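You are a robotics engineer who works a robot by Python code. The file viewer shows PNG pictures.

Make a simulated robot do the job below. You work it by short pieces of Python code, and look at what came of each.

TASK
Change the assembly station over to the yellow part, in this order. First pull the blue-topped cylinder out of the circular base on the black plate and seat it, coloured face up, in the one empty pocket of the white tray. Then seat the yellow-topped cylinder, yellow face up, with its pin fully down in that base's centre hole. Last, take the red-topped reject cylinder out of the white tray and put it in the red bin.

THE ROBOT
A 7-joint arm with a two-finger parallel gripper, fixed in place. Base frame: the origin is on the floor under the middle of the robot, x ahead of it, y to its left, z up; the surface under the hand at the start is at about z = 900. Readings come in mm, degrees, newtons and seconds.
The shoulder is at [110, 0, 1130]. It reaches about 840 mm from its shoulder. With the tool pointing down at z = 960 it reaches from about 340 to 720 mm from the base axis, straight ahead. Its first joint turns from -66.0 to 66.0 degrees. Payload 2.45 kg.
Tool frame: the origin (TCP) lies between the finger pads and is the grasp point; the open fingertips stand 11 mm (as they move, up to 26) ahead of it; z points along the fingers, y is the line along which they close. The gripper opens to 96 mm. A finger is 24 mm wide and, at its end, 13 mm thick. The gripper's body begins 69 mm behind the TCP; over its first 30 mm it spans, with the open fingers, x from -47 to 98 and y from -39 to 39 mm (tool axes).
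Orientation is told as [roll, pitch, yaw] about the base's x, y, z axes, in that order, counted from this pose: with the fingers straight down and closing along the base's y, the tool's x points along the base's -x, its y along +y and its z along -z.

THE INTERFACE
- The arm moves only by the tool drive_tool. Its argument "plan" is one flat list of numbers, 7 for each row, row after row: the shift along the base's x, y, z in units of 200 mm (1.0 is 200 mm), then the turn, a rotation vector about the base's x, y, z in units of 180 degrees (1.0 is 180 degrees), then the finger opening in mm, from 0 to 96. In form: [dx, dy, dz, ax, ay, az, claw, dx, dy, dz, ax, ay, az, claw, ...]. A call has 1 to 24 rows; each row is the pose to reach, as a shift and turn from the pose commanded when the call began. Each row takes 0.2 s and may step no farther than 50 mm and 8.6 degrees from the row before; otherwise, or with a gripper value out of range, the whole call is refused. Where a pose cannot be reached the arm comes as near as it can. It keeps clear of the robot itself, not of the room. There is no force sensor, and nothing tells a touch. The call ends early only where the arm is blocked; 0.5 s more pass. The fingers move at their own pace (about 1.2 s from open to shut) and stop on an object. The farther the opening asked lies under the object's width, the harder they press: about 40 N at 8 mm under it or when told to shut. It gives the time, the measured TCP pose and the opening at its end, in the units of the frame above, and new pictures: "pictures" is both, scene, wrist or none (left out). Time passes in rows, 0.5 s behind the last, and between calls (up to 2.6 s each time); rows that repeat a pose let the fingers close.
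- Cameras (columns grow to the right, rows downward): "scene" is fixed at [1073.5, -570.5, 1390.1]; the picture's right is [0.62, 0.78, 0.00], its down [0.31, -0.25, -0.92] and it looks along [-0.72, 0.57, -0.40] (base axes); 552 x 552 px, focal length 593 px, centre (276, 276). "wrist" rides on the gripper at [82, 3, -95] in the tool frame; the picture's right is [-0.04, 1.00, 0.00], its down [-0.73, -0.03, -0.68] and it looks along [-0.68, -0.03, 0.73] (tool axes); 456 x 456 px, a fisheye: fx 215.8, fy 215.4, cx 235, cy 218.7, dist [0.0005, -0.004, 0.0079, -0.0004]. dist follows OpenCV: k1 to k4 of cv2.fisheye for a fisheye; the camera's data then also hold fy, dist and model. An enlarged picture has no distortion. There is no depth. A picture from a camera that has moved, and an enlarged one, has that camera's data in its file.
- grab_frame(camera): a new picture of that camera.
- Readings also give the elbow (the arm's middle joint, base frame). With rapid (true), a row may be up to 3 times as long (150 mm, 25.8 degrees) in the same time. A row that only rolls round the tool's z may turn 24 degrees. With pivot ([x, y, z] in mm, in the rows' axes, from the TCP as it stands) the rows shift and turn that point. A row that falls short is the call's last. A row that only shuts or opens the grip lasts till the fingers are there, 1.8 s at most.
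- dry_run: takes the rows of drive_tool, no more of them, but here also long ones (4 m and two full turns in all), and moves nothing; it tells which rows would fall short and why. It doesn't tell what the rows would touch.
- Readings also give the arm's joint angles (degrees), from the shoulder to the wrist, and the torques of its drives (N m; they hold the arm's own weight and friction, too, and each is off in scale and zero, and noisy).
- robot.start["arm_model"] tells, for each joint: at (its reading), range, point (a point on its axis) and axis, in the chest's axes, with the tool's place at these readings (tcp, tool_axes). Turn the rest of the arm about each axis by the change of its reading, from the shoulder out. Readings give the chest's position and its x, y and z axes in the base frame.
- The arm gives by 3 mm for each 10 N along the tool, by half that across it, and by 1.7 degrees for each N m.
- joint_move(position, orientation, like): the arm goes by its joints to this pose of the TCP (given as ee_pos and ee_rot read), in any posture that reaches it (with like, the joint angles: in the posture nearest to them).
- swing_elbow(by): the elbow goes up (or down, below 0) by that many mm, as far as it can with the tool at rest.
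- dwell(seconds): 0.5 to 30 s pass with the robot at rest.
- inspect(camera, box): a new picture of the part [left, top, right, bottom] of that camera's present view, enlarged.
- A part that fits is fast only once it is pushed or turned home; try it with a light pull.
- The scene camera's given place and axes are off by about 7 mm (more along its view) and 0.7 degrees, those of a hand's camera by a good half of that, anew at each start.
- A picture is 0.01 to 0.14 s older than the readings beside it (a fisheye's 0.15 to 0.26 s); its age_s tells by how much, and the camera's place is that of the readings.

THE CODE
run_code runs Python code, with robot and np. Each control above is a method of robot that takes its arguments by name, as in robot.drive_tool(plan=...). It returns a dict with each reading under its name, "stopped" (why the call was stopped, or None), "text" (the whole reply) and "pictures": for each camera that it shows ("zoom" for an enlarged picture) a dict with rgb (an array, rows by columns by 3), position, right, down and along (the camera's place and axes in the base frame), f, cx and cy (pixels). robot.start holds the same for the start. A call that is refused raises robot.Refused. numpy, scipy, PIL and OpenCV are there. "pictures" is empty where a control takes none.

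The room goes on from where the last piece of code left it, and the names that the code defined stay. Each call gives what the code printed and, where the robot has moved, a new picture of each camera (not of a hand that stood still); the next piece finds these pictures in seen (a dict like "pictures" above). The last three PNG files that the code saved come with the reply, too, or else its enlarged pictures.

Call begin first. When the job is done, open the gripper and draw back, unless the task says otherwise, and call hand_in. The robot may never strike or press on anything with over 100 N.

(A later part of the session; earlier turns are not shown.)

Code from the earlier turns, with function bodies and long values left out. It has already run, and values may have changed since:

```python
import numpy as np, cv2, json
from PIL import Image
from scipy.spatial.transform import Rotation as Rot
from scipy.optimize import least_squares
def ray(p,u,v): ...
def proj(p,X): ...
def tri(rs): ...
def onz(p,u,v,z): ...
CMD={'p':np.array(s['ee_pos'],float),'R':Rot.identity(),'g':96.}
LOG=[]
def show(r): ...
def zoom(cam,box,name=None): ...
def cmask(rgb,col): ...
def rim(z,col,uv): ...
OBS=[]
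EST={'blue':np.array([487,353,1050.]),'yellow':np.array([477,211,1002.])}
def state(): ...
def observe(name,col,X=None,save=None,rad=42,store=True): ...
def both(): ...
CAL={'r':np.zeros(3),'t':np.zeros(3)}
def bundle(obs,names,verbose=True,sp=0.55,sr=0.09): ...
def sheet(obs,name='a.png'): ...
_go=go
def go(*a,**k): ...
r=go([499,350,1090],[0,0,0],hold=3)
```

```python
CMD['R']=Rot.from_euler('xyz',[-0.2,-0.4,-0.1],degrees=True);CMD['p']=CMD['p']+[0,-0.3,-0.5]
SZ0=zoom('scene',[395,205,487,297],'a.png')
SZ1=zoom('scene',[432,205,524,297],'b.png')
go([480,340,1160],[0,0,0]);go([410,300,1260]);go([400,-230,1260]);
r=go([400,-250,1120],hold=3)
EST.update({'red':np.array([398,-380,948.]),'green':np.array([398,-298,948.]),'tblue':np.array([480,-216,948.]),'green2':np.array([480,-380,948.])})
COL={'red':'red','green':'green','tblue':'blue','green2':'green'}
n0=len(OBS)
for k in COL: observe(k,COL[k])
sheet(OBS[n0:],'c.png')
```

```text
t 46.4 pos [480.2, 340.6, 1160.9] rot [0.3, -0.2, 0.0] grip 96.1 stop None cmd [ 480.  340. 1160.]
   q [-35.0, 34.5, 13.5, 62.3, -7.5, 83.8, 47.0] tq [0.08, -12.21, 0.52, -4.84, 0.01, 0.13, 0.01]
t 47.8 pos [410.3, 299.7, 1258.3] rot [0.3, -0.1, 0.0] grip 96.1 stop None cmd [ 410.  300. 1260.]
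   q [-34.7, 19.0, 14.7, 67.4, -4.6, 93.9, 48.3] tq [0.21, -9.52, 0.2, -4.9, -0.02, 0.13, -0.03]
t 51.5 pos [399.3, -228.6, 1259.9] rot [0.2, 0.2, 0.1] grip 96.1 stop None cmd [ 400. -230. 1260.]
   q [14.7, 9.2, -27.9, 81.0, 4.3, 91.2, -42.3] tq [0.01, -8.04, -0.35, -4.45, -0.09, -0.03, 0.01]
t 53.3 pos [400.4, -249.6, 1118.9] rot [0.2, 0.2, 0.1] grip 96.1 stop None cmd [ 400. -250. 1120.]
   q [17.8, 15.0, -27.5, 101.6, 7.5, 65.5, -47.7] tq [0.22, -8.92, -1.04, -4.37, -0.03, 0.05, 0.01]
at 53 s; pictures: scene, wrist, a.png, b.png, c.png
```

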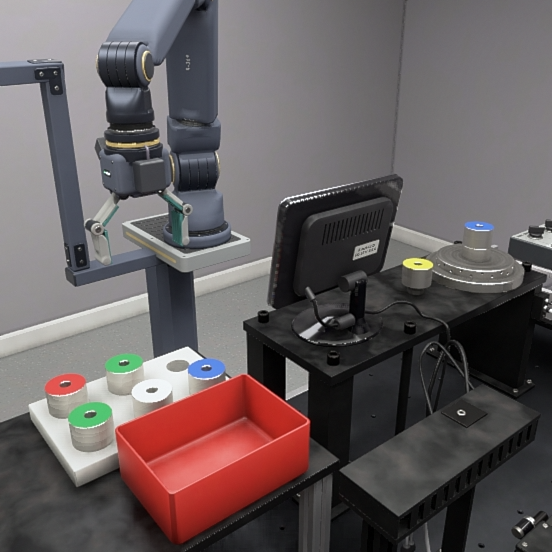

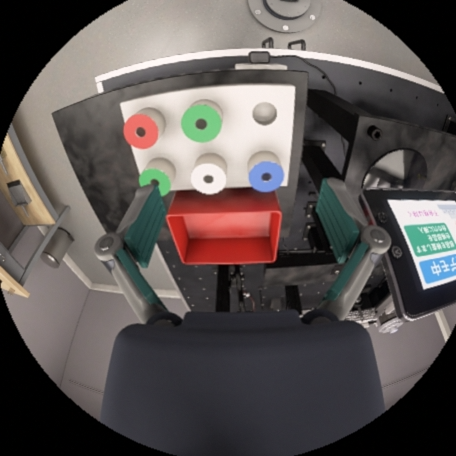

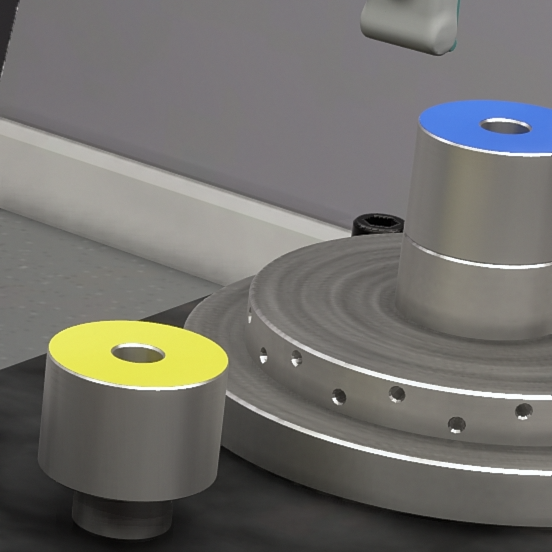

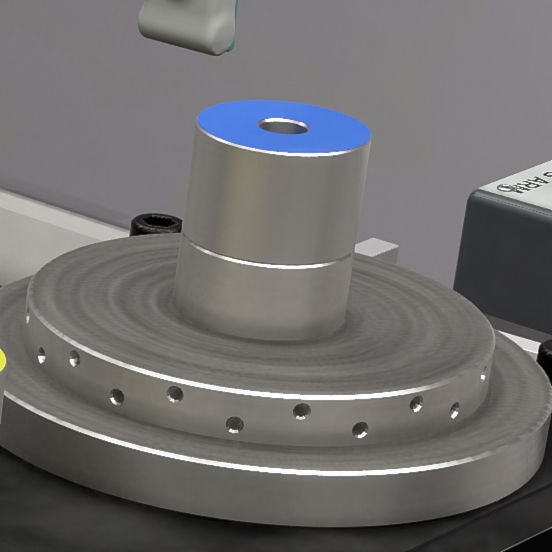

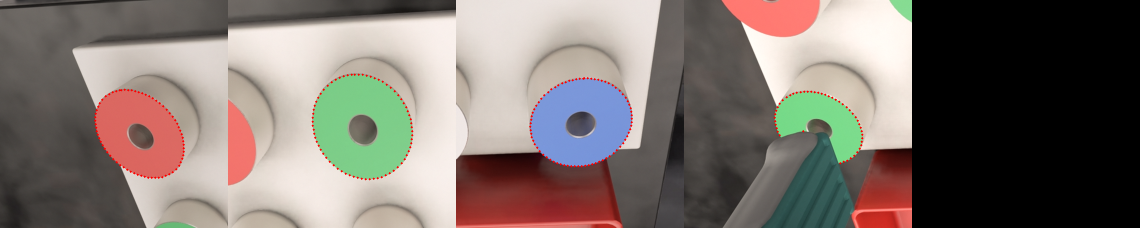

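```python
del OBS[-1]
CMD['R']=Rot.from_euler('xyz',[0.2,0.05,0.05],degrees=True)
EST['pocket']=np.array([398,-216,912.])
PZ=[]
def cam_true(w):
    Rc=np.c_[w['right'],w['down'],w['along']]
    dR=Rot.from_rotvec(CAL['r'],degrees=True).as_matrix()
    return np.array(w['position'])+Rc@CAL['t'],Rc@dR@Rc.T,Rc
def zoomat(X,rad,save=None):
    w=robot.grab_frame(camera='wrist')['pictures']['wrist']
    uv=proj(w,X)[0];d=np.linalg.norm(X-w['position']);h=max(38,rad/d*216*1.15)
    z=zoom('wrist',[uv[0]-h,uv[1]-h,uv[0]+h,uv[1]+h],save)
    pc,M,Rc=cam_true(w)
    zc=dict(z);zc['position']=pc
    for k in ('right','down','along'): zc[k]=M@z[k]
    zc['raw']=z;zc['w']=w;zc['cmd']=CMD['p'].copy();zc['pos']=np.array(state()['ee_pos'])
    return zc
for p,y in [([440,-290,1080],0),([440,-230,1040],0),([398,-216,1000],0),([398,-300,1020],0),([398,-380,1020],0)]:
    r=go(p,[0,0,y],hold=3)
    for k in (['red','green','tblue'] if p[1]>-350 and p[2]>1030 else ['green'] if p[1]>-350 else ['red']): observe(k,COL[k])
    if p[1]>-350: PZ.append(zoomat(EST['pocket'],30))
sheet(OBS[n0:],'a.png')
Image.fromarray(np.vstack([np.hstack([z['rgb'] for z in PZ[:2]]),np.hstack([z['rgb'] for z in PZ[2:]])])).save('b.png')
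f=bundle(OBS,['blue','yellow','red','green','tblue'],verbose=True)
```

```text
t 54.4 pos [439.4, -290.8, 1079.8] rot [0.2, 0.2, 0.1] grip 96.1 stop None cmd [ 440. -290. 1080.]
   q [22.7, 27.5, -25.8, 91.8, 12.9, 63.9, -51.7] tq [0.15, -11.26, -1.53, -4.15, -0.05, -0.05, 0.0]
t 55.7 pos [438.2, -228.6, 1039.3] rot [0.1, 0.2, 0.1] grip 96.1 stop None cmd [ 440. -230. 1040.]
   q [15.5, 24.3, -24.4, 105.1, 12.2, 53.4, -45.4] tq [0.76, -9.21, -1.16, -4.29, 0.05, 0.15, -0.05]
t 56.8 pos [397.2, -214.1, 1000.7] rot [0.1, 0.2, 0.1] grip 96.1 stop None cmd [ 398. -216. 1000.]
   q [16.7, 22.4, -23.8, 117.3, 13.1, 43.0, -48.6] tq [0.28, -8.24, -1.17, -3.82, -0.04, 0.12, -0.01]
t 58.1 pos [399.0, -299.0, 1019.8] rot [0.2, 0.2, 0.1] grip 96.1 stop None cmd [ 398. -300. 1020.]
   q [27.5, 28.5, -24.0, 102.9, 14.3, 51.8, -57.9] tq [-0.03, -11.07, -1.69, -3.65, -0.07, -0.05, 0.02]
t 59.4 pos [397.1, -377.8, 1021.2] rot [0.2, 0.2, 0.1] grip 96.1 stop None cmd [ 398. -380. 1020.]
   q [36.2, 38.0, -24.9, 86.9, 17.5, 59.2, -65.5] tq [0.0, -12.88, -1.74, -3.73, -0.03, -0.04, 0.01]
rot [-0.1  -0.7   0.17] [0.04 0.1  0.1 ] t [-2.38  2.07  5.83] [0.37 0.56 0.56] R 24.57720937925633 0.04958190379882716 rms 2.0465832065727008
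blue [ 498.68  349.41 1042.34] [0.27 0.27 0.77]
yellow [ 484.25  204.11 1002.95] [0.43 0.38 0.82]
red [ 398.59 -376.02  958.08] [0.44 0.41 0.8 ]
green [ 398.72 -296.17  957.85] [0.37 0.36 0.79]
tblue [ 478.59 -216.33  958.35] [0.43 0.42 0.81]
[ 400.  280. 1260.] read-cmd [2.  0.  0.2] fit-cmd [2.18 0.14 0.06] [-0.01 -0.09  0.18]
[ 470.  330. 1240.] read-cmd [0.7 0.1 0.7] fit-cmd [ 0.93 -0.69  0.27] [-0.04 -0.01  0.04]
[ 470.  330. 1240.] read-cmd [0.5 0.9 0.8] fit-cmd [ 0.62  0.07 -0.92] [ 0.14 -0.05  0.02]
[ 470.  330. 1240.] read-cmd [1.6 0.3 0.7] fit-cmd [1.47 0.1  0.95] [-0.01  0.   -0.  ]
[ 470.  330. 1240.] read-cmd [0.2 0.6 1. ] fit-cmd [0.38 1.06 0.83] [ 0.06  0.02 -0.08]
[ 470.  330. 1240.] read-cmd [0.6 0.4 0.9] fit-cmd [-0.35  0.    0.55] [0.01 0.08 0.08]
[ 500.  350. 1150.] read-cmd [ 1.1  1.  -0.2] fit-cmd [0.94 1.48 0.41] [ 0.04  0.03 -0.14]
[ 420.  330. 1150.] read-cmd [0.2 1.4 0.4] fit-cmd [-0.27  0.57  0.93] [-0.03 -0.02 -0.02]
[ 487.  353. 1110.] read-cmd [ 2.3 -0.4 -0.1] fit-cmd [ 1.84 -0.39  0.34] [-0.07  0.04  0.03]
[ 480.  340. 1180.] read-cmd [2.  3.9 1.4] fit-cmd [1.47 3.85 1.36] [-0.01  0.03  0.  ]
[ 480.  340. 1180.] read-cmd [0.6 4.  0.8] fit-cmd [0.21 4.83 0.83] [0.03 0.05 0.01]
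[ 480.  340. 1180.] read-cmd [ 2.8  3.4 -0.2] fit-cmd [ 2.39  3.4  -0.26] [-0.01  0.02  0.  ]
[ 480.  360. 1200.] read-cmd [ 1.5  3.5 -0.6] fit-cmd [ 1.84  3.44 -0.98] [-0.   -0.02  0.  ]
[ 499.  350. 1130.] read-cmd [ 2.5  4.  -0.2] fit-cmd [ 3.16  3.86 -0.02] [-0.   -0.03  0.  ]
[ 499.  350. 1130.] read-cmd [1.3 3.5 1.1] fit-cmd [1.46 2.85 2.  ] [-0.02  0.05 -0.12]
[ 499.  350. 1130.] read-cmd [1.8 3.  0.6] fit-cmd [2.   3.87 0.11] [ 0.03 -0.01  0.03]
[ 499.  350. 1110.] read-cmd [-0.1  0.2  0.5] fit-cmd [0.47 1.31 0.89] [ 0.03  0.01 -0.04]
[ 499.  350. 1090.] read-cmd [ 0.3 -0.8 -1.5] fit-cmd [ 1.11 -0.61 -1.56] [-0.   -0.02 -0.  ]
[ 400. -250. 1120.] read-cmd [ 0.4  0.4 -1.1] fit-cmd [-0.4   0.62 -1.85] [ 0.11  0.04 -0.02]
[ 440. -290. 1080.] read-cmd [-0.6 -0.8 -0.2] fit-cmd [ 0.04 -0.8  -0.01] [ 0.05 -0.01  0.06]
[ 440. -230. 1040.] read-cmd [-1.8  1.4 -0.7] fit-cmd [-1.53  1.11 -1.6 ] [-0.04  0.03 -0.03]
[ 398. -216. 1000.] read-cmd [-0.8  1.9  0.7] fit-cmd [-0.87  2.09  0.96] [ 0.02 -0.04 -0.  ]
[ 398. -300. 1020.] read-cmd [ 1.   1.  -0.2] fit-cmd [1.04 0.93 0.67] [ 0.01 -0.01 -0.  ]
[ 398. -380. 1020.] read-cmd [-0.9  2.2  1.2] fit-cmd [-1.04  2.15  1.39] [-0. -0.  0.]
at 59 s; pictures: scene, wrist, a.png, b.png
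```

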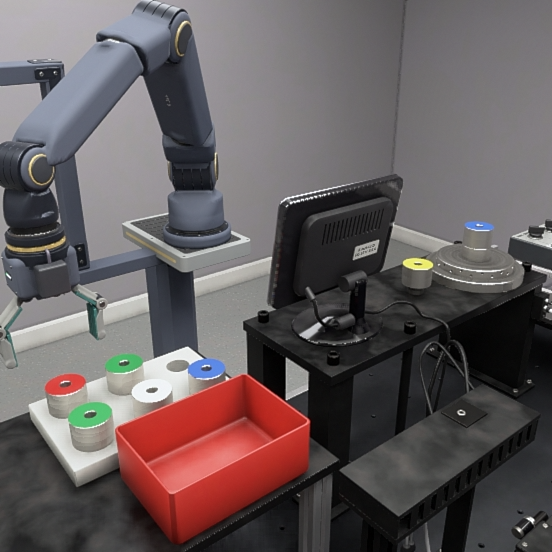

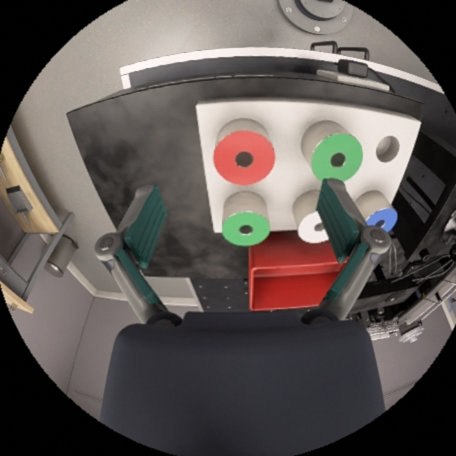

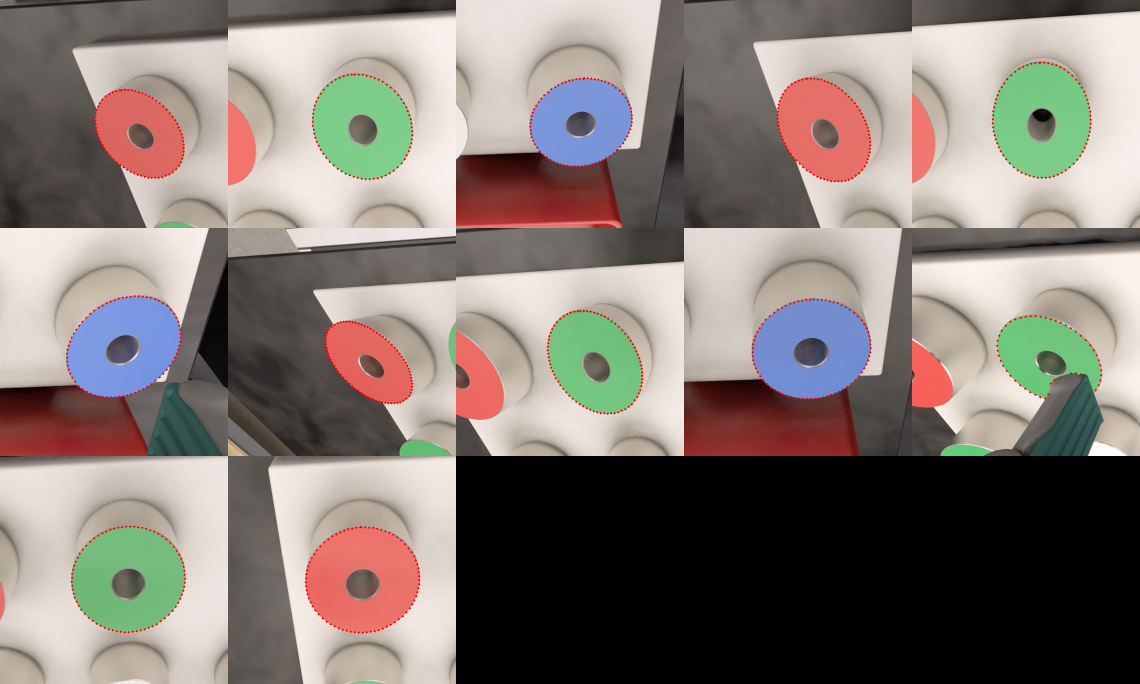

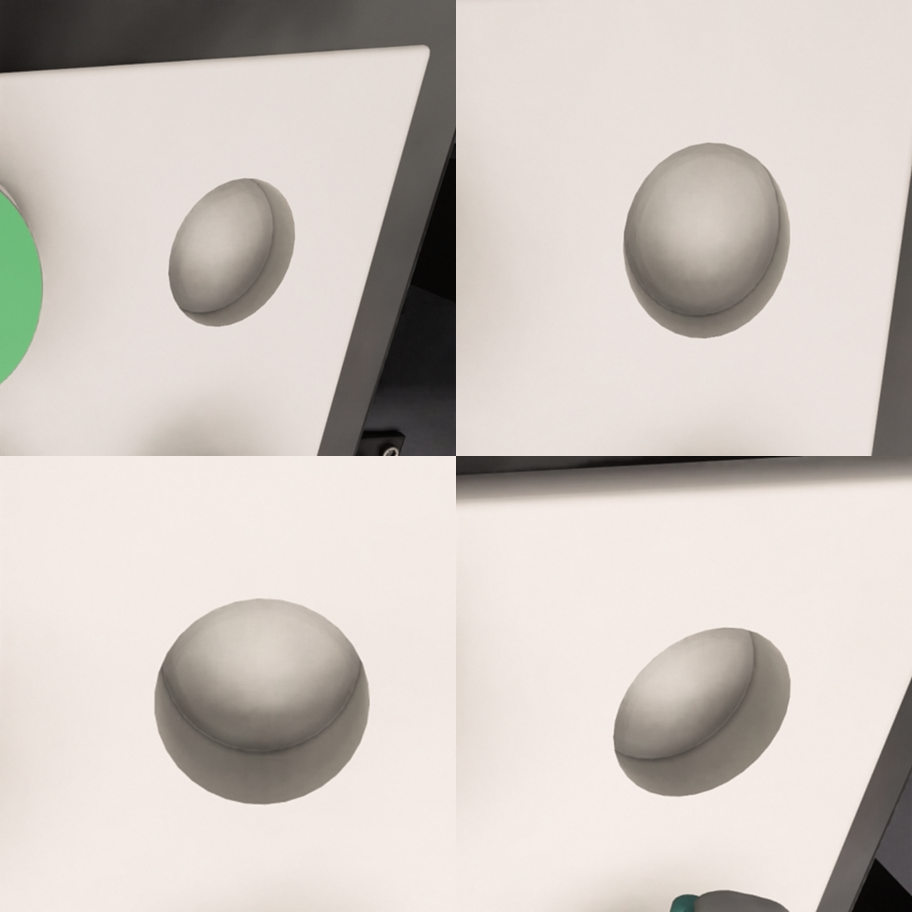

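```python
del OBS[n0+9]
f=bundle(OBS,['blue','yellow','red','green','tblue'],verbose=False)
from scipy.ndimage import map_coordinates
def recam(zc):
    z=zc['raw'];pc,M,Rc=cam_true(zc['w']);zc['position']=pc
    for k in ('right','down','along'): zc[k]=M@z[k]
def pocket_rim(z):
    g=cv2.GaussianBlur(z['rgb'].astype(np.float32).mean(2),(0,0),0.7)
    uv=proj(z,EST['pocket'])[0]
    m=(g<np.percentile(g,75)-22).astype(np.uint8)
    n,lab,st,ce=cv2.connectedComponentsWithStats(m)
    i=min([i for i in range(1,n) if st[i,4]>3000],key=lambda i:np.hypot(*(ce[i]-uv)))
    c=max(cv2.findContours((lab==i).astype(np.uint8),cv2.RETR_EXTERNAL,cv2.CHAIN_APPROX_NONE)[0],key=len)[:,0,:].astype(float)
    cen=c.mean(0);out=[]
    for q in c[::len(c)//70]:
        d=(q-cen)/np.linalg.norm(q-cen);t=np.linspace(-4,4,33)
        v=map_coordinates(g,[q[1]+t*d[1],q[0]+t*d[0]],order=1);dv=np.diff(v)
        w=np.clip(dv-dv.max()*0.4,0,None);out.append(q+d*((t[:-1]+0.125)*w).sum()/w.sum())
    return np.array(out)+0.5
def circfit(P):
    A=np.c_[2*P[:,:2],np.ones(len(P))];x=np.linalg.lstsq(A,(P[:,:2]**2).sum(1),rcond=None)[0]
    R=np.sqrt(x[2]+x[0]**2+x[1]**2);return x[:2],R,np.std(np.linalg.norm(P[:,:2]-x[:2],axis=1))
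for z in PZ: recam(z);z['c']=pocket_rim(z)
for zz in (920,922,924,926):
    print(zz,[(np.round(a,1).tolist(),round(b,2),round(c,2)) for a,b,c in [circfit(np.array([onz(z,*q,zz) for q in z['c']])) for z in PZ]])
z=PZ[2]
for zz in (924,):
    print(onz(z,261,598-456,zz),onz(z,261,804-456,zz))
for zz in (904,906,908,910): print(zz,onz(z,261,751-456,zz))
# body height and pin from scene zooms
def hz(z,C,u,v):
    o,d=ray(z,u,v);t=np.linalg.norm(C[:2]-o[:2])/np.linalg.norm(d[:2]);return (o+t*d)[2]
def front(z,C,R):
    e=z['position'][:2]-C[:2];return np.r_[C[:2]+e/np.linalg.norm(e)*R,C[2]]
Y=EST['yellow'];B=EST['blue']
print('yellow',hz(SZ0,front(SZ0,Y,25),136,390),hz(SZ0,front(SZ0,Y,25),128,501),hz(SZ0,front(SZ0,Y,14),121,539))
print('blue',hz(SZ1,front(SZ1,B,25),282,156),hz(SZ1,front(SZ1,B,25),268,266),hz(SZ1,front(SZ1,B,25),260,340))
```

```text
rot [-0.09 -0.7   0.16] [0.04 0.11 0.11] t [-2.36  2.05  5.58] [0.38 0.56 0.57] R 24.636026232611975 0.05147389650576735 rms 0.2107696053873923
blue [ 498.73  349.44 1041.96] [0.27 0.27 0.77]
yellow [ 484.26  203.79 1002.48] [0.44 0.39 0.82]
red [ 398.52 -376.17  957.86] [0.45 0.42 0.81]
green [ 398.65 -296.12  957.64] [0.39 0.38 0.81]
tblue [ 478.72 -216.1   958.12] [0.46 0.44 0.83]
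920 [([398.4, -215.4], np.float64(17.07), np.float64(0.03)), ([399.1, -215.5], np.float64(17.23), np.float64(0.04)), ([400.0, -215.8], np.float64(17.26), np.float64(0.03)), ([399.4, -215.4], np.float64(17.07), np.float64(0.03))]
922 [([398.1, -216.0], np.float64(16.94), np.float64(0.03)), ([398.7, -215.6], np.float64(17.07), np.float64(0.04)), ([399.0, -215.8], np.float64(17.06), np.float64(0.03)), ([398.6, -216.3], np.float64(16.89), np.float64(0.03))]
924 [([397.8, -216.6], np.float64(16.8), np.float64(0.03)), ([398.4, -215.8], np.float64(16.91), np.float64(0.04)), ([398.1, -215.8], np.float64(16.86), np.float64(0.03)), ([397.8, -217.2], np.float64(16.71), np.float64(0.03))]
926 [([397.5, -217.2], np.float64(16.67), np.float64(0.03)), ([398.0, -215.9], np.float64(16.74), np.float64(0.04)), ([397.2, -215.8], np.float64(16.66), np.float64(0.03)), ([397.0, -218.1], np.float64(16.53), np.float64(0.03))]
[ 381.17 -215.28  924.  ] [ 414.9  -216.52  924.  ]
904 [ 415.44 -216.37  904.  ]
906 [ 414.44 -216.35  906.  ]
908 [ 413.43 -216.33  908.  ]
910 [ 412.42 -216.31  910.  ]
yellow 1000.3917869006711 966.247037113649 949.1466105451384
blue 1042.0671640113485 1007.3064932892191 983.4629145801098
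at 59 s; pictures: none, as the robot has not moved
```

```python
EST['pocket']=np.array([398.6,-216.0,923.])
go([398,-330,1150],[0,0,0]);go([400,-230,1260]);go([410,300,1260]);go([498.7,349.4,1130],g=70)
r=go([498.7,349.4,1075],hold=3)
o=observe('blue','blue')
def center(o,zz=None,R=None):
    dR=Rot.from_rotvec(CAL['r'],degrees=True).as_matrix()
    pc=o['pc']+o['Rc']@CAL['t'];D=o['D']@(o['Rc']@dR).T
    def res(x):
        P=pc+D*((x[2]-pc[2])/D[:,2])[:,None];return np.linalg.norm(P[:,:2]-x[:2],axis=1)-CAL['R']
    d=D.mean(0);x0=pc+d*(EST[o['name']][2]-pc[2])/d[2] if zz is None else pc+d*(zz-pc[2])/d[2]
    f=least_squares(res,x0,loss='cauchy',f_scale=0.15)
    return f.x,np.median(abs(f.fun))
c,e=center(o);print(c,e,'rel to tcp',c-o['pos'])
zoom('scene',[432,175,524,267],'a.png')
```

```text
t 60.7 pos [396.5, -329.5, 1153.9] rot [0.1, 0.1, 0.0] grip 96.1 stop None cmd [ 398. -330. 1150.]
   q [29.4, 23.1, -27.1, 83.6, 10.5, 76.0, -57.2] tq [0.85, -9.91, -1.09, -5.0, 0.09, 0.12, -0.08]
!! deviation [-1.5  0.5  3.9] [ 0.1  0.1 -0. ] time: 60.7
ee_pos: [396.5, -329.5, 1153.9]
ee_rot: [0.1, 0.1, 0.0]
gripper_width: 96.1
joint angles: [29.4, 23.1, -27.1, 83.6, 10.5, 76.0, -57.2]
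joint torques: [0.85, -9.91, -1.09, -5.0, 0.09, 0.12, -0.08]
elbow: [233.2, -81.8, 1418.1]
joints allow a turn about the tool's z of: [270.0, -120.0]
ches
t 62.1 pos [400.5, -228.6, 1262.6] rot [0.1, 0.1, 0.0] grip 96.1 stop None cmd [ 400. -230. 1260.]
   q [17.4, 8.7, -24.4, 80.6, 3.5, 91.5, -41.5] tq [0.5, -7.11, -0.37, -4.55, 0.07, 0.14, -0.06]
t 65.8 pos [410.2, 301.4, 1260.6] rot [0.2, 0.1, 0.0] grip 96.1 stop None cmd [ 410.  300. 1260.]
   q [-31.6, 20.0, 20.0, 66.3, -6.5, 95.0, 49.9] tq [0.8, -10.62, 0.29, -4.29, 0.11, -0.03, -0.07]
t 67.3 pos [499.7, 348.5, 1130.0] rot [0.1, 0.2, 0.1] grip 70.1 stop None cmd [ 498.7  349.4 1130. ]
   q [-33.0, 40.1, 17.2, 59.1, -10.9, 82.5, 47.8] tq [0.77, -14.13, 0.73, -4.67, 0.02, -0.02, -0.06]
t 68.3 pos [499.8, 349.8, 1074.8] rot [0.2, 0.1, 0.0] grip 70.1 stop None cmd [ 498.7  349.4 1075. ]
   q [-32.7, 41.9, 16.6, 66.6, -11.3, 73.1, 48.5] tq [0.48, -14.17, 0.81, -4.51, 0.04, 0.08, -0.05]
[ 499.3   350.6  1041.85] 0.02171204157193074 rel to tcp [ -0.5    0.8  -32.95]
at 68 s; pictures: scene, wrist, a.png
```

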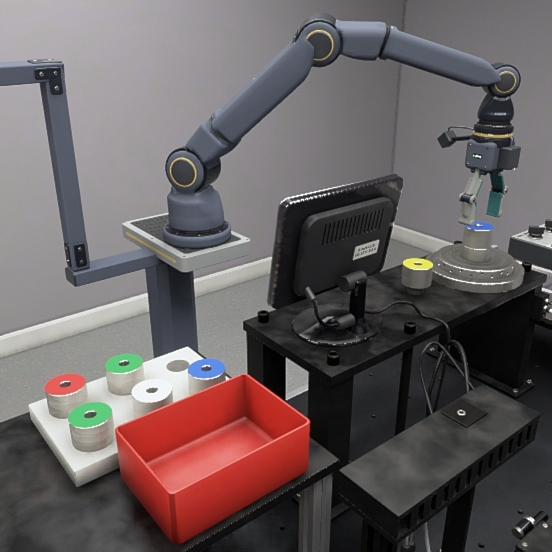

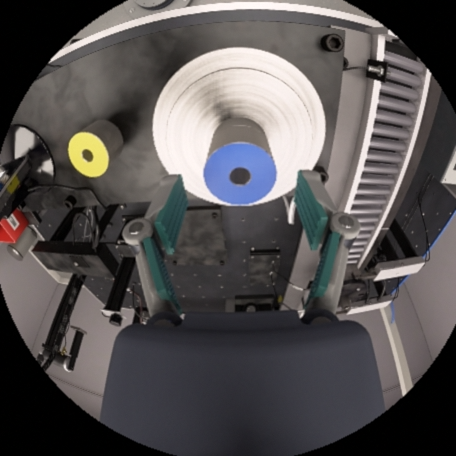

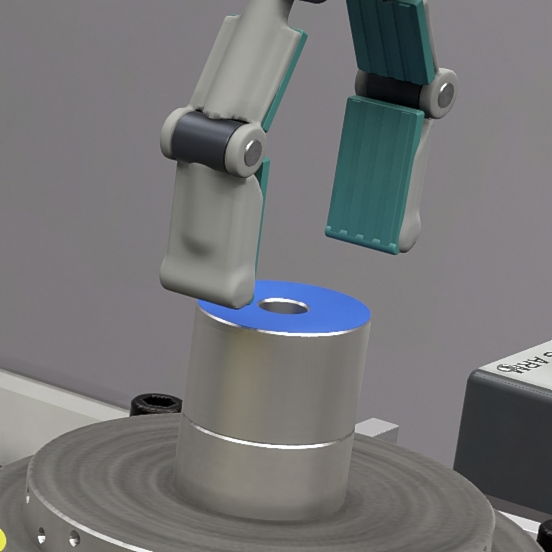

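```python
r=go([498.4,349.9,1036.5],step=10,hold=2)
r=go(g=57,hold=2)
o=observe('blue','blue',save='b.png',store=False)
c,e=center(o);print(c,e,'rel to tcp',c-o['pos'])
zoom('scene',[432,185,524,277],'a.png')
zoom('wrist',[150,130,330,310],'c.png')
```

```text
t 69.6 pos [499.7, 351.7, 1037.0] rot [0.2, 0.1, 0.0] grip 70.1 stop None cmd [ 498.4  349.9 1036.5]
   q [-33.1, 43.9, 16.0, 70.5, -11.7, 67.3, 49.3] tq [0.49, -14.31, 0.84, -4.29, 0.03, 0.03, -0.01]
t 71.0 pos [499.7, 351.7, 1037.1] rot [0.2, 0.1, 0.0] grip 56.9 stop None cmd [ 498.4  349.9 1036.5]
   q [-33.0, 43.9, 16.0, 70.5, -11.7, 67.3, 49.3] tq [0.4, -13.69, 0.77, -4.49, 0.01, 0.08, -0.05]
[ 499.04  350.1  1043.59] 0.02048995758611305 rel to tcp [-0.66 -1.6   6.49]
at 71 s; pictures: scene, wrist, b.png, a.png, c.png
```

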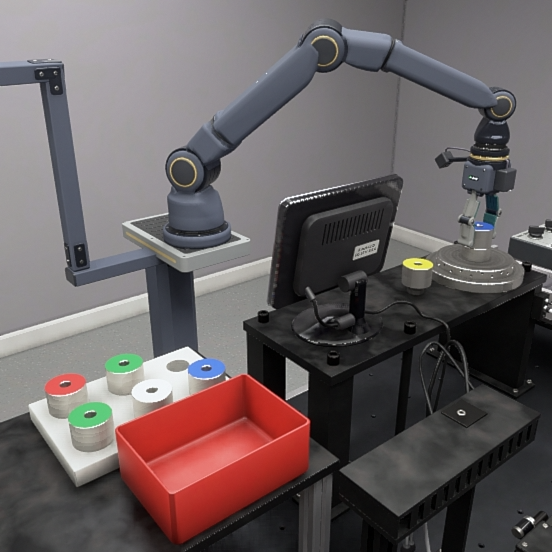

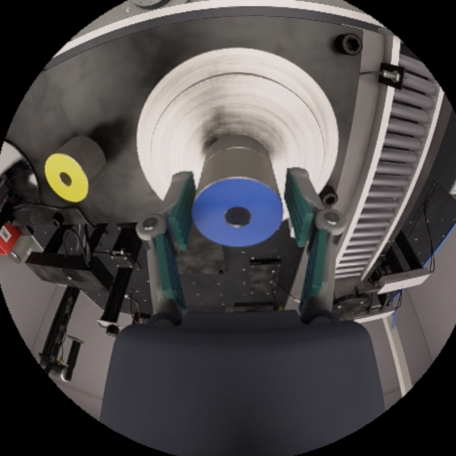

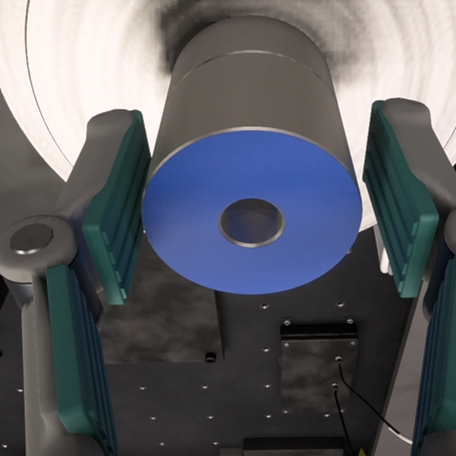

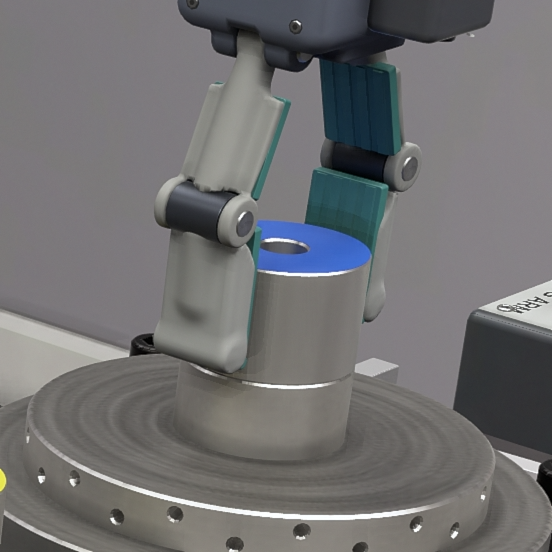

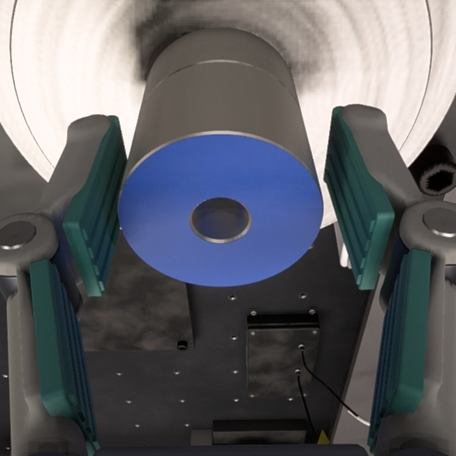

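```python
def zc_of(o):
    z=dict(o['z']);dR=Rot.from_rotvec(CAL['r'],degrees=True).as_matrix();M=o['Rc']@dR@o['Rc'].T
    z['position']=o['pc']+o['Rc']@CAL['t']
    for k in ('right','down','along'): z[k]=M@o['z'][k]
    return z
z=zc_of(o)
print('tips',onz(z,141,112,o['pos'][2]-24)-o['pos'],onz(z,373,102,o['pos'][2]-24)-o['pos'])
def rel(name,col,X=None,save=None):
    o=observe(name,col,X=X,save=save,store=False)
    c,e=center(o,zz=None if X is None else X[2]);print(name,c,round(e,3),'rel to tcp',c-o['pos']);return c-o['pos']
r=go(CMD['p']+[-0.6,-1.5,0],hold=3)
d=rel('blue','blue')
```

```text
tips [-13.01 -29.29 -24.  ] [-13.1   29.61 -24.  ]
t 71.9 pos [498.1, 348.9, 1036.1] rot [0.2, 0.1, 0.0] grip 56.9 stop None cmd [ 497.8  348.4 1036.5]
   q [-32.8, 43.6, 16.0, 71.0, -11.7, 67.1, 49.2] tq [0.23, -13.89, 0.76, -4.6, 0.04, 0.09, -0.04]
blue [ 497.95  350.5  1042.29] 0.022 rel to tcp [-0.15  1.6   6.19]
at 72 s; pictures: scene, wrist, 161_zoom.png
```

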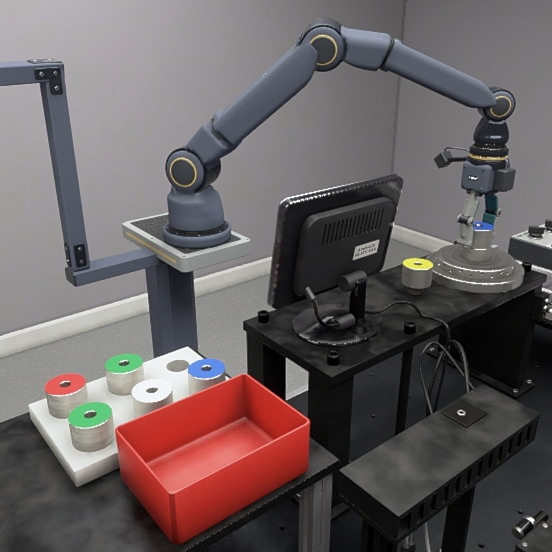

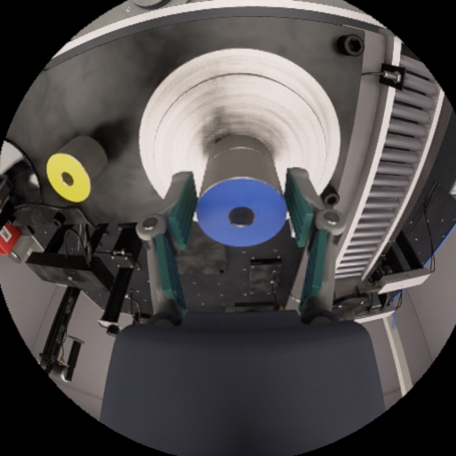

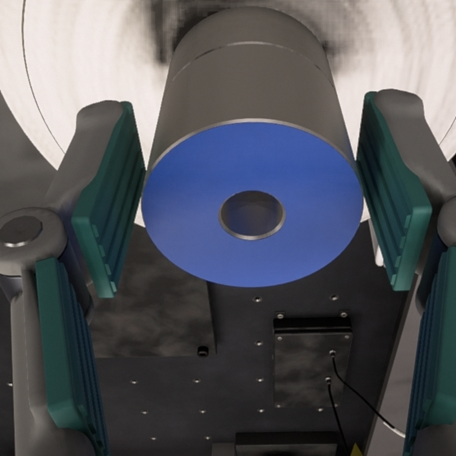

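```python
r=go(CMD['p']+[0,0.7,0],hold=3)
d=rel('blue','blue')
if abs(d[1])>0.8:
    r=go(CMD['p']+[0,0.5*d[1],0],hold=3)
    d=rel('blue','blue')
```

```text
t 72.8 pos [498.1, 349.0, 1036.1] rot [0.2, 0.1, 0.0] grip 56.9 stop None cmd [ 497.8  349.1 1036.5]
   q [-32.9, 43.6, 16.0, 71.0, -11.7, 67.1, 49.2] tq [0.4, -13.77, 0.8, -4.45, 0.02, 0.05, -0.02]
blue [ 497.93  350.49 1042.09] 0.023 rel to tcp [-0.17  1.49  5.99]
t 73.7 pos [498.3, 351.3, 1037.6] rot [0.2, 0.1, 0.0] grip 56.9 stop None cmd [ 497.8   349.84 1036.5 ]
   q [-33.0, 43.8, 16.0, 70.6, -11.7, 67.2, 49.2] tq [0.53, -14.07, 0.74, -4.53, 0.07, 0.12, -0.05]
blue [ 498.86  349.67 1043.33] 0.016 rel to tcp [ 0.56 -1.63  5.73]
at 74 s; pictures: scene, wrist, 165_zoom.png, 168_zoom.png
```

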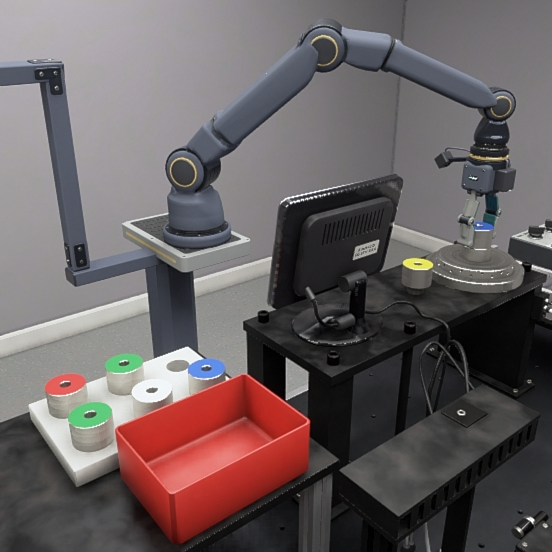

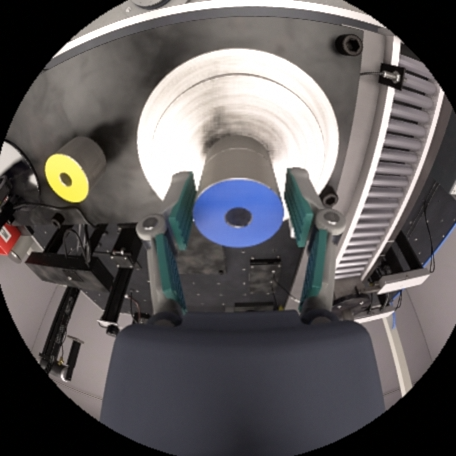

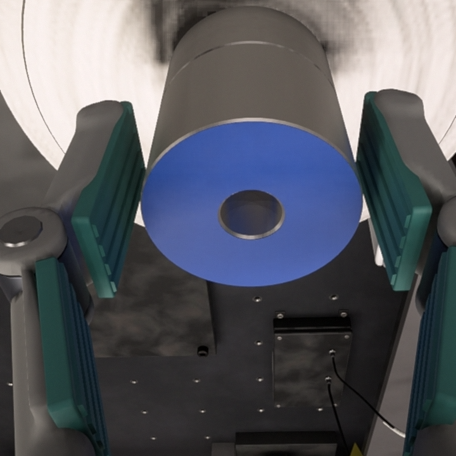

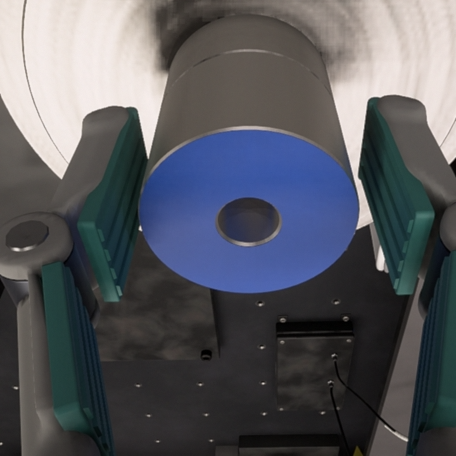

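```python
r=go([498.0,349.2,1036.5],hold=2)
d=rel('blue','blue')
r=go(g=36,hold=3)
d=rel('blue','blue')
r=go(CMD['p']+[0,0,8],step=3,hold=2)
d=rel('blue','blue',X=EST['blue']+[0,0,8])
zoom('scene',[432,185,524,277],'a.png')
```

```text
t 74.4 pos [498.4, 351.3, 1037.7] rot [0.2, 0.1, 0.0] grip 56.9 stop None cmd [ 498.   349.2 1036.5]
   q [-33.0, 43.8, 16.0, 70.6, -11.7, 67.2, 49.2] tq [0.36, -13.83, 0.84, -4.46, 0.01, 0.04, -0.03]
blue [ 498.51  349.88 1043.03] 0.017 rel to tcp [ 0.11 -1.42  5.33]
t 76.2 pos [498.4, 351.1, 1037.9] rot [0.1, 0.1, 0.0] grip 50.1 stop None cmd [ 498.   349.2 1036.5]
   q [-33.0, 43.8, 15.9, 70.6, -11.7, 67.4, 49.2] tq [0.12, -13.81, 1.06, -4.12, 0.19, -0.12, -0.04]
blue [ 498.58  350.78 1042.99] 0.026 rel to tcp [ 0.18 -0.32  5.09]
t 77.3 pos [498.3, 349.9, 1044.6] rot [0.2, 0.2, 0.0] grip 50.1 stop None cmd [ 498.   349.2 1044.5]
   q [-32.9, 43.3, 16.0, 70.0, -11.5, 68.4, 49.0] tq [0.06, -15.11, 0.78, -5.01, -0.02, 0.11, 0.0]
blue [ 498.25  349.49 1051.17] 0.04 rel to tcp [-0.05 -0.41  6.57]
at 77 s; pictures: scene, wrist, a.png
```

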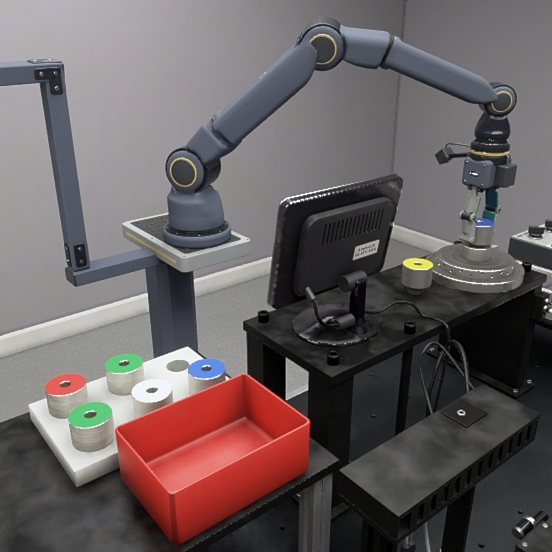

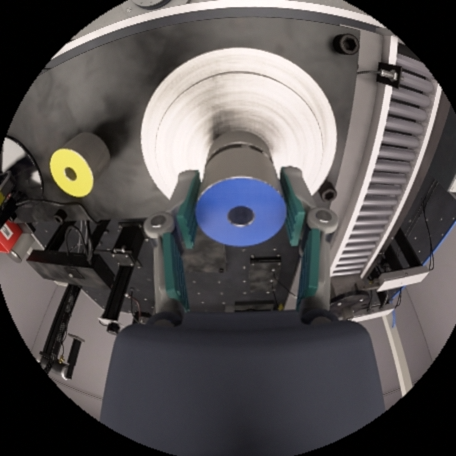

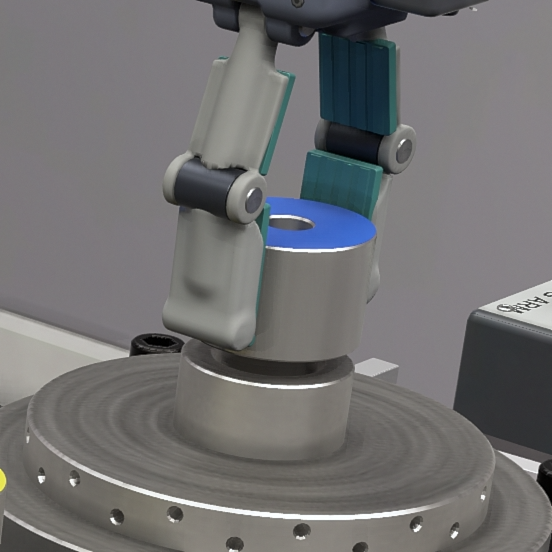

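```python
r=go(CMD['p']+[0,0,17],step=4,hold=1)
r=go(CMD['p']+[0,0,15],step=8,hold=3)
d=rel('blue','blue',X=CMD['p']+[0,0,6])
SZ2=zoom('scene',[432,185,524,277],'a.png')
g=robot.grab_frame(camera='wrist');print(g['text'],g.keys())
print(g['pictures']['wrist']['position']-np.array(r['ee_pos']))
zb=zoomat(np.array([498.7,349.4,1007]),35,'b.png')
```

```text
t 78.7 pos [498.4, 349.2, 1061.9] rot [0.2, 0.1, 0.0] grip 50.1 stop None cmd [ 498.   349.2 1061.5]
   q [-32.9, 42.2, 16.2, 68.6, -11.2, 70.9, 48.7] tq [0.32, -14.23, 0.88, -5.16, 0.04, 0.07, -0.08]
t 79.8 pos [497.4, 349.7, 1077.8] rot [0.2, 0.1, 0.0] grip 50.1 stop None cmd [ 498.   349.2 1076.5]
   q [-33.0, 41.4, 16.2, 66.9, -10.9, 73.3, 48.5] tq [0.33, -14.73, 0.8, -4.9, 0.01, 0.02, -0.03]
blue [ 498.53  349.71 1082.86] 0.031 rel to tcp [1.13 0.01 5.06]
taken dict_keys(['stopped', 'text', 'taken', 'pictures'])
[-82.4   3.6  94.2]
at 80 s; pictures: scene, wrist, a.png, b.png
```

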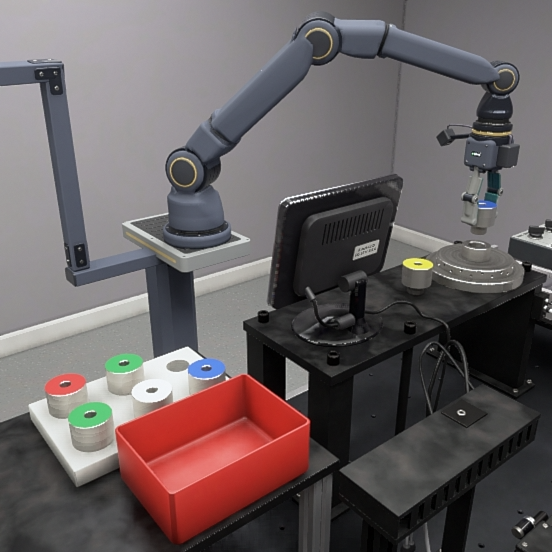

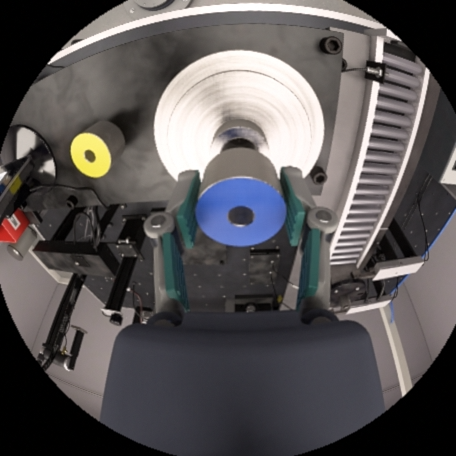

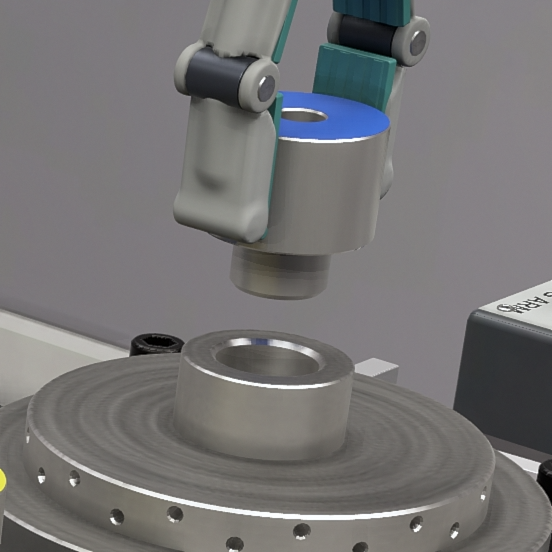

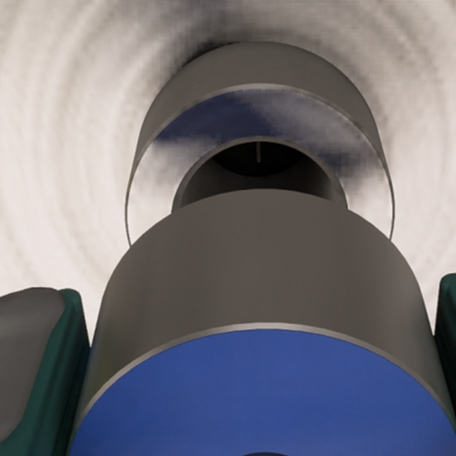

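```python
MT=np.mean([o['Rc'].T@(o['pos']-o['pc']) for o in OBS],axis=0);print(MT)
def vt(w):
    Rc=np.c_[w['right'],w['down'],w['along']];return np.array(w['position'])+Rc@MT
def rel(name,col,X=None,save=None):
    o=observe(name,col,X=X,save=save,store=False)
    c,e=center(o,zz=None if X is None else X[2]);t=o['pc']+o['Rc']@MT;print(name,c,round(e,3),'rel to tcp',c-t);return c-t
dB=rel('blue','blue',X=CMD['p']+[0,0,6])
go([490,345,1160],step=25);go([410,300,1275],step=25);go([400,-216,1275],step=30);
r=go([398.6,-216,1100],step=25)
r=go([398.6,-216,1020],step=15,hold=3)
dB=rel('blue','blue',X=CMD['p']+[0,0,6])
zp=zoomat(EST['pocket'],35,'b.png')
zoom('scene',[130,300,230,400],'a.png')
```

```text
[  0.53  -2.57 125.53]
blue [ 498.53  349.71 1082.85] 0.033 rel to tcp [ 0.62 -0.98  5.1 ]
t 81.1 pos [490.4, 346.0, 1161.1] rot [0.1, 0.2, 0.0] grip 50.1 stop None cmd [ 490.  345. 1160.]
   q [-33.9, 37.8, 16.5, 57.0, -9.8, 86.6, 47.6] tq [0.34, -13.91, 0.6, -5.21, 0.01, -0.01, -0.01]
t 82.7 pos [409.2, 301.0, 1277.2] rot [0.2, 0.2, 0.0] grip 50.1 stop None cmd [ 410.  300. 1275.]
   q [-33.4, 20.3, 18.0, 62.3, -6.0, 98.4, 49.4] tq [0.2, -10.83, 0.32, -5.21, 0.01, 0.13, -0.03]
t 86.8 pos [399.6, -214.4, 1275.1] rot [0.2, 0.1, 0.0] grip 50.1 stop None cmd [ 400. -216. 1275.]
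   q [15.4, 7.4, -24.1, 79.9, 2.9, 93.5, -39.2] tq [-0.07, -8.42, -0.24, -4.87, -0.09, -0.03, 0.0]
t 88.8 pos [397.2, -214.3, 1099.8] rot [0.2, 0.1, 0.0] grip 50.1 stop None cmd [ 398.6 -216.  1100. ]
   q [16.3, 11.8, -23.2, 109.1, 5.2, 60.4, -41.7] tq [0.36, -8.27, -0.66, -5.01, 0.0, 0.16, 0.02]
t 90.6 pos [396.1, -215.5, 1019.7] rot [0.2, 0.2, 0.0] grip 50.1 stop None cmd [ 398.6 -216.  1020. ]
   q [18.6, 19.7, -21.4, 116.2, 9.7, 45.9, -45.6] tq [0.24, -9.76, -0.98, -4.07, -0.02, 0.1, 0.0]
blue [ 396.9  -215.75 1025.2 ] 0.037 rel to tcp [ 0.62 -0.99  5.19]
at 91 s; pictures: scene, wrist, b.png, a.png
```

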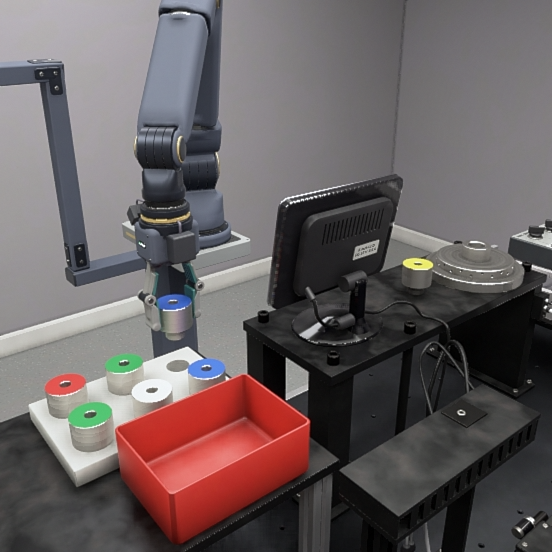

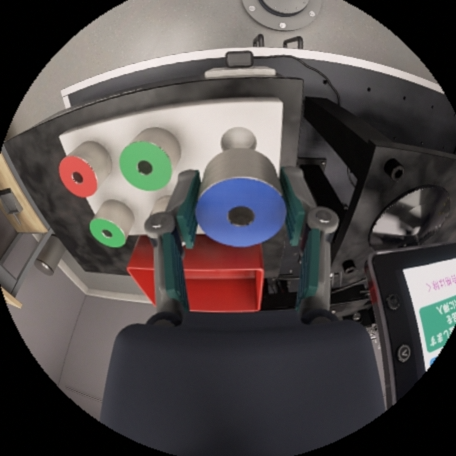

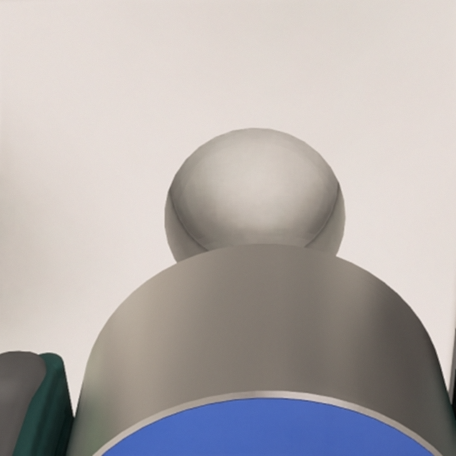

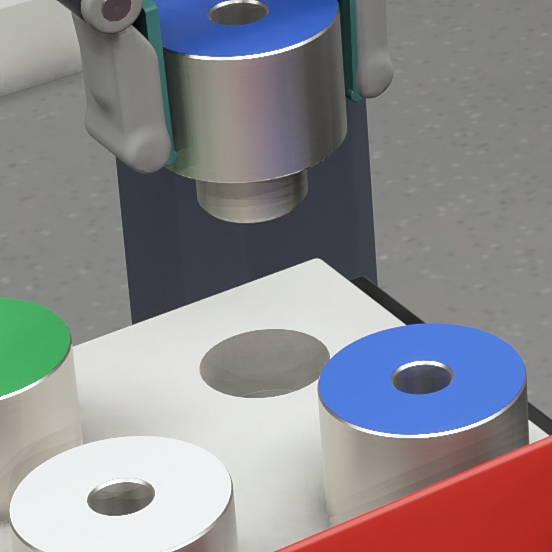

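```python
r=go([399.0,-216,990],step=10,hold=0)
r=go([399.0,-216,976],step=4,hold=3)
dB=rel('blue','blue',X=CMD['p']+[0,0,6])
o=observe('green','green',store=False);print('green',center(o))
zp=zoomat(EST['pocket'],35,'b.png')
zoom('scene',[130,300,230,400],'a.png')
```

```text
t 91.8 pos [397.8, -215.1, 990.1] rot [0.2, 0.2, 0.0] grip 50.1 stop None cmd [ 399. -216.  990.]
   q [20.0, 23.7, -19.9, 117.8, 12.0, 40.6, -47.6] tq [0.55, -10.23, -0.86, -3.67, -0.01, 0.05, -0.03]
t 93.3 pos [398.4, -214.9, 975.6] rot [0.2, 0.2, 0.0] grip 50.1 stop None cmd [ 399. -216.  976.]
   q [20.7, 25.5, -19.1, 118.2, 13.0, 38.5, -48.3] tq [0.44, -10.29, -1.2, -3.54, -0.05, 0.07, -0.03]
blue [ 400.41 -217.14  980.22] 0.03 rel to tcp [ 0.85 -0.97  4.81]
green (array([ 399.46, -297.31,  956.94]), np.float64(0.027933607704465402))
at 93 s; pictures: scene, wrist, b.png, a.png
```

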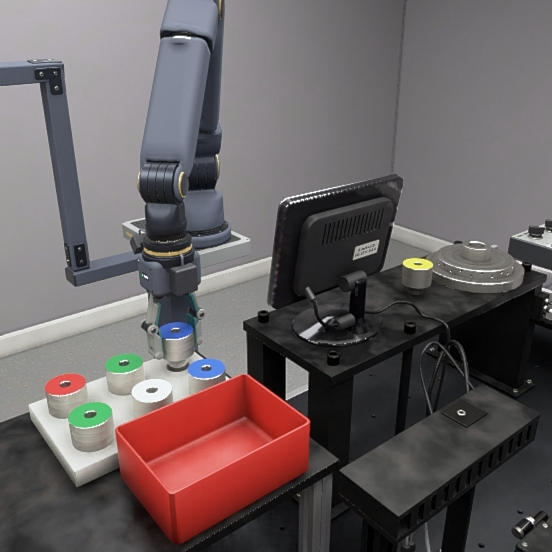

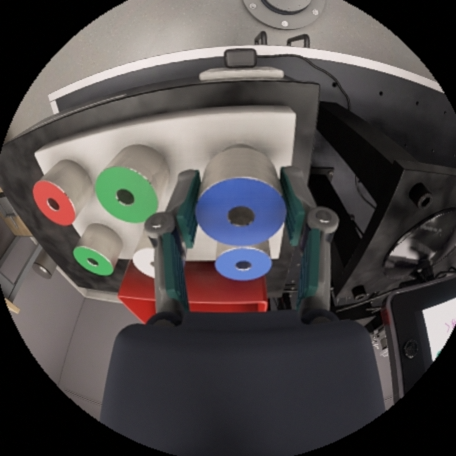

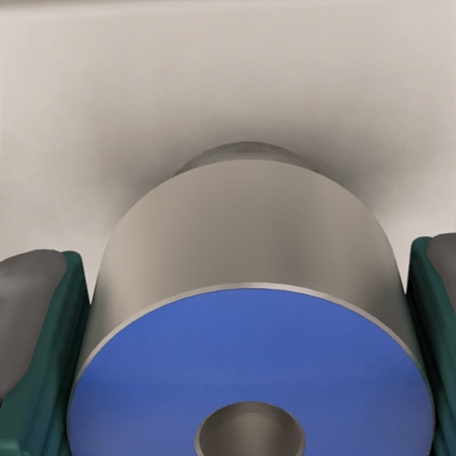

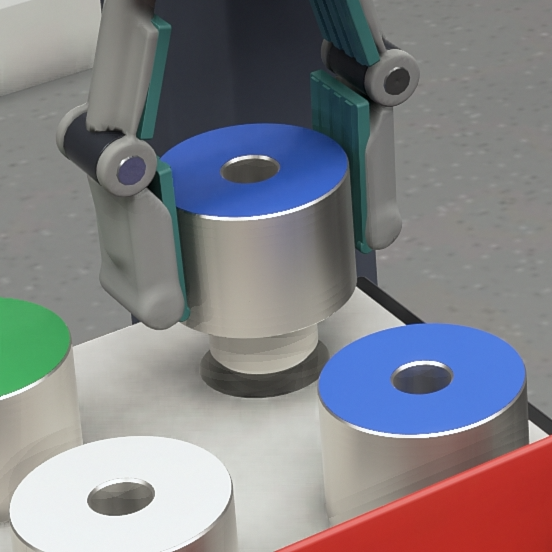

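```python
r=go([398.6,-216,962],step=3,hold=1)
r=go([398.6,-216,952.5],step=2,hold=3)
dB=rel('blue','blue',X=CMD['p']+[0,0,6])
o=observe('green','green',store=False);print('green',center(o))
zoom('scene',[130,310,230,410],'a.png')
```

```text
t 94.6 pos [397.4, -216.6, 962.9] rot [0.2, 0.2, 0.0] grip 50.1 stop None cmd [ 398.6 -216.   962. ]
   q [21.5, 27.4, -18.3, 118.8, 14.0, 36.1, -49.3] tq [0.16, -10.31, -1.0, -3.04, 0.02, 0.04, -0.02]
t 96.3 pos [398.9, -216.5, 953.0] rot [0.2, 0.2, 0.0] grip 50.1 stop None cmd [ 398.6 -216.   952.5]
   q [22.0, 28.7, -17.6, 118.8, 14.6, 34.7, -49.8] tq [0.41, -10.67, -1.1, -3.3, 0.01, 0.03, -0.01]
blue [ 400.28 -216.38  957.67] 0.043 rel to tcp [ 0.84 -0.99  4.81]
green (array([ 399.31, -296.18,  957.04]), np.float64(0.05276349360529409))
at 96 s; pictures: scene, wrist, a.png
```

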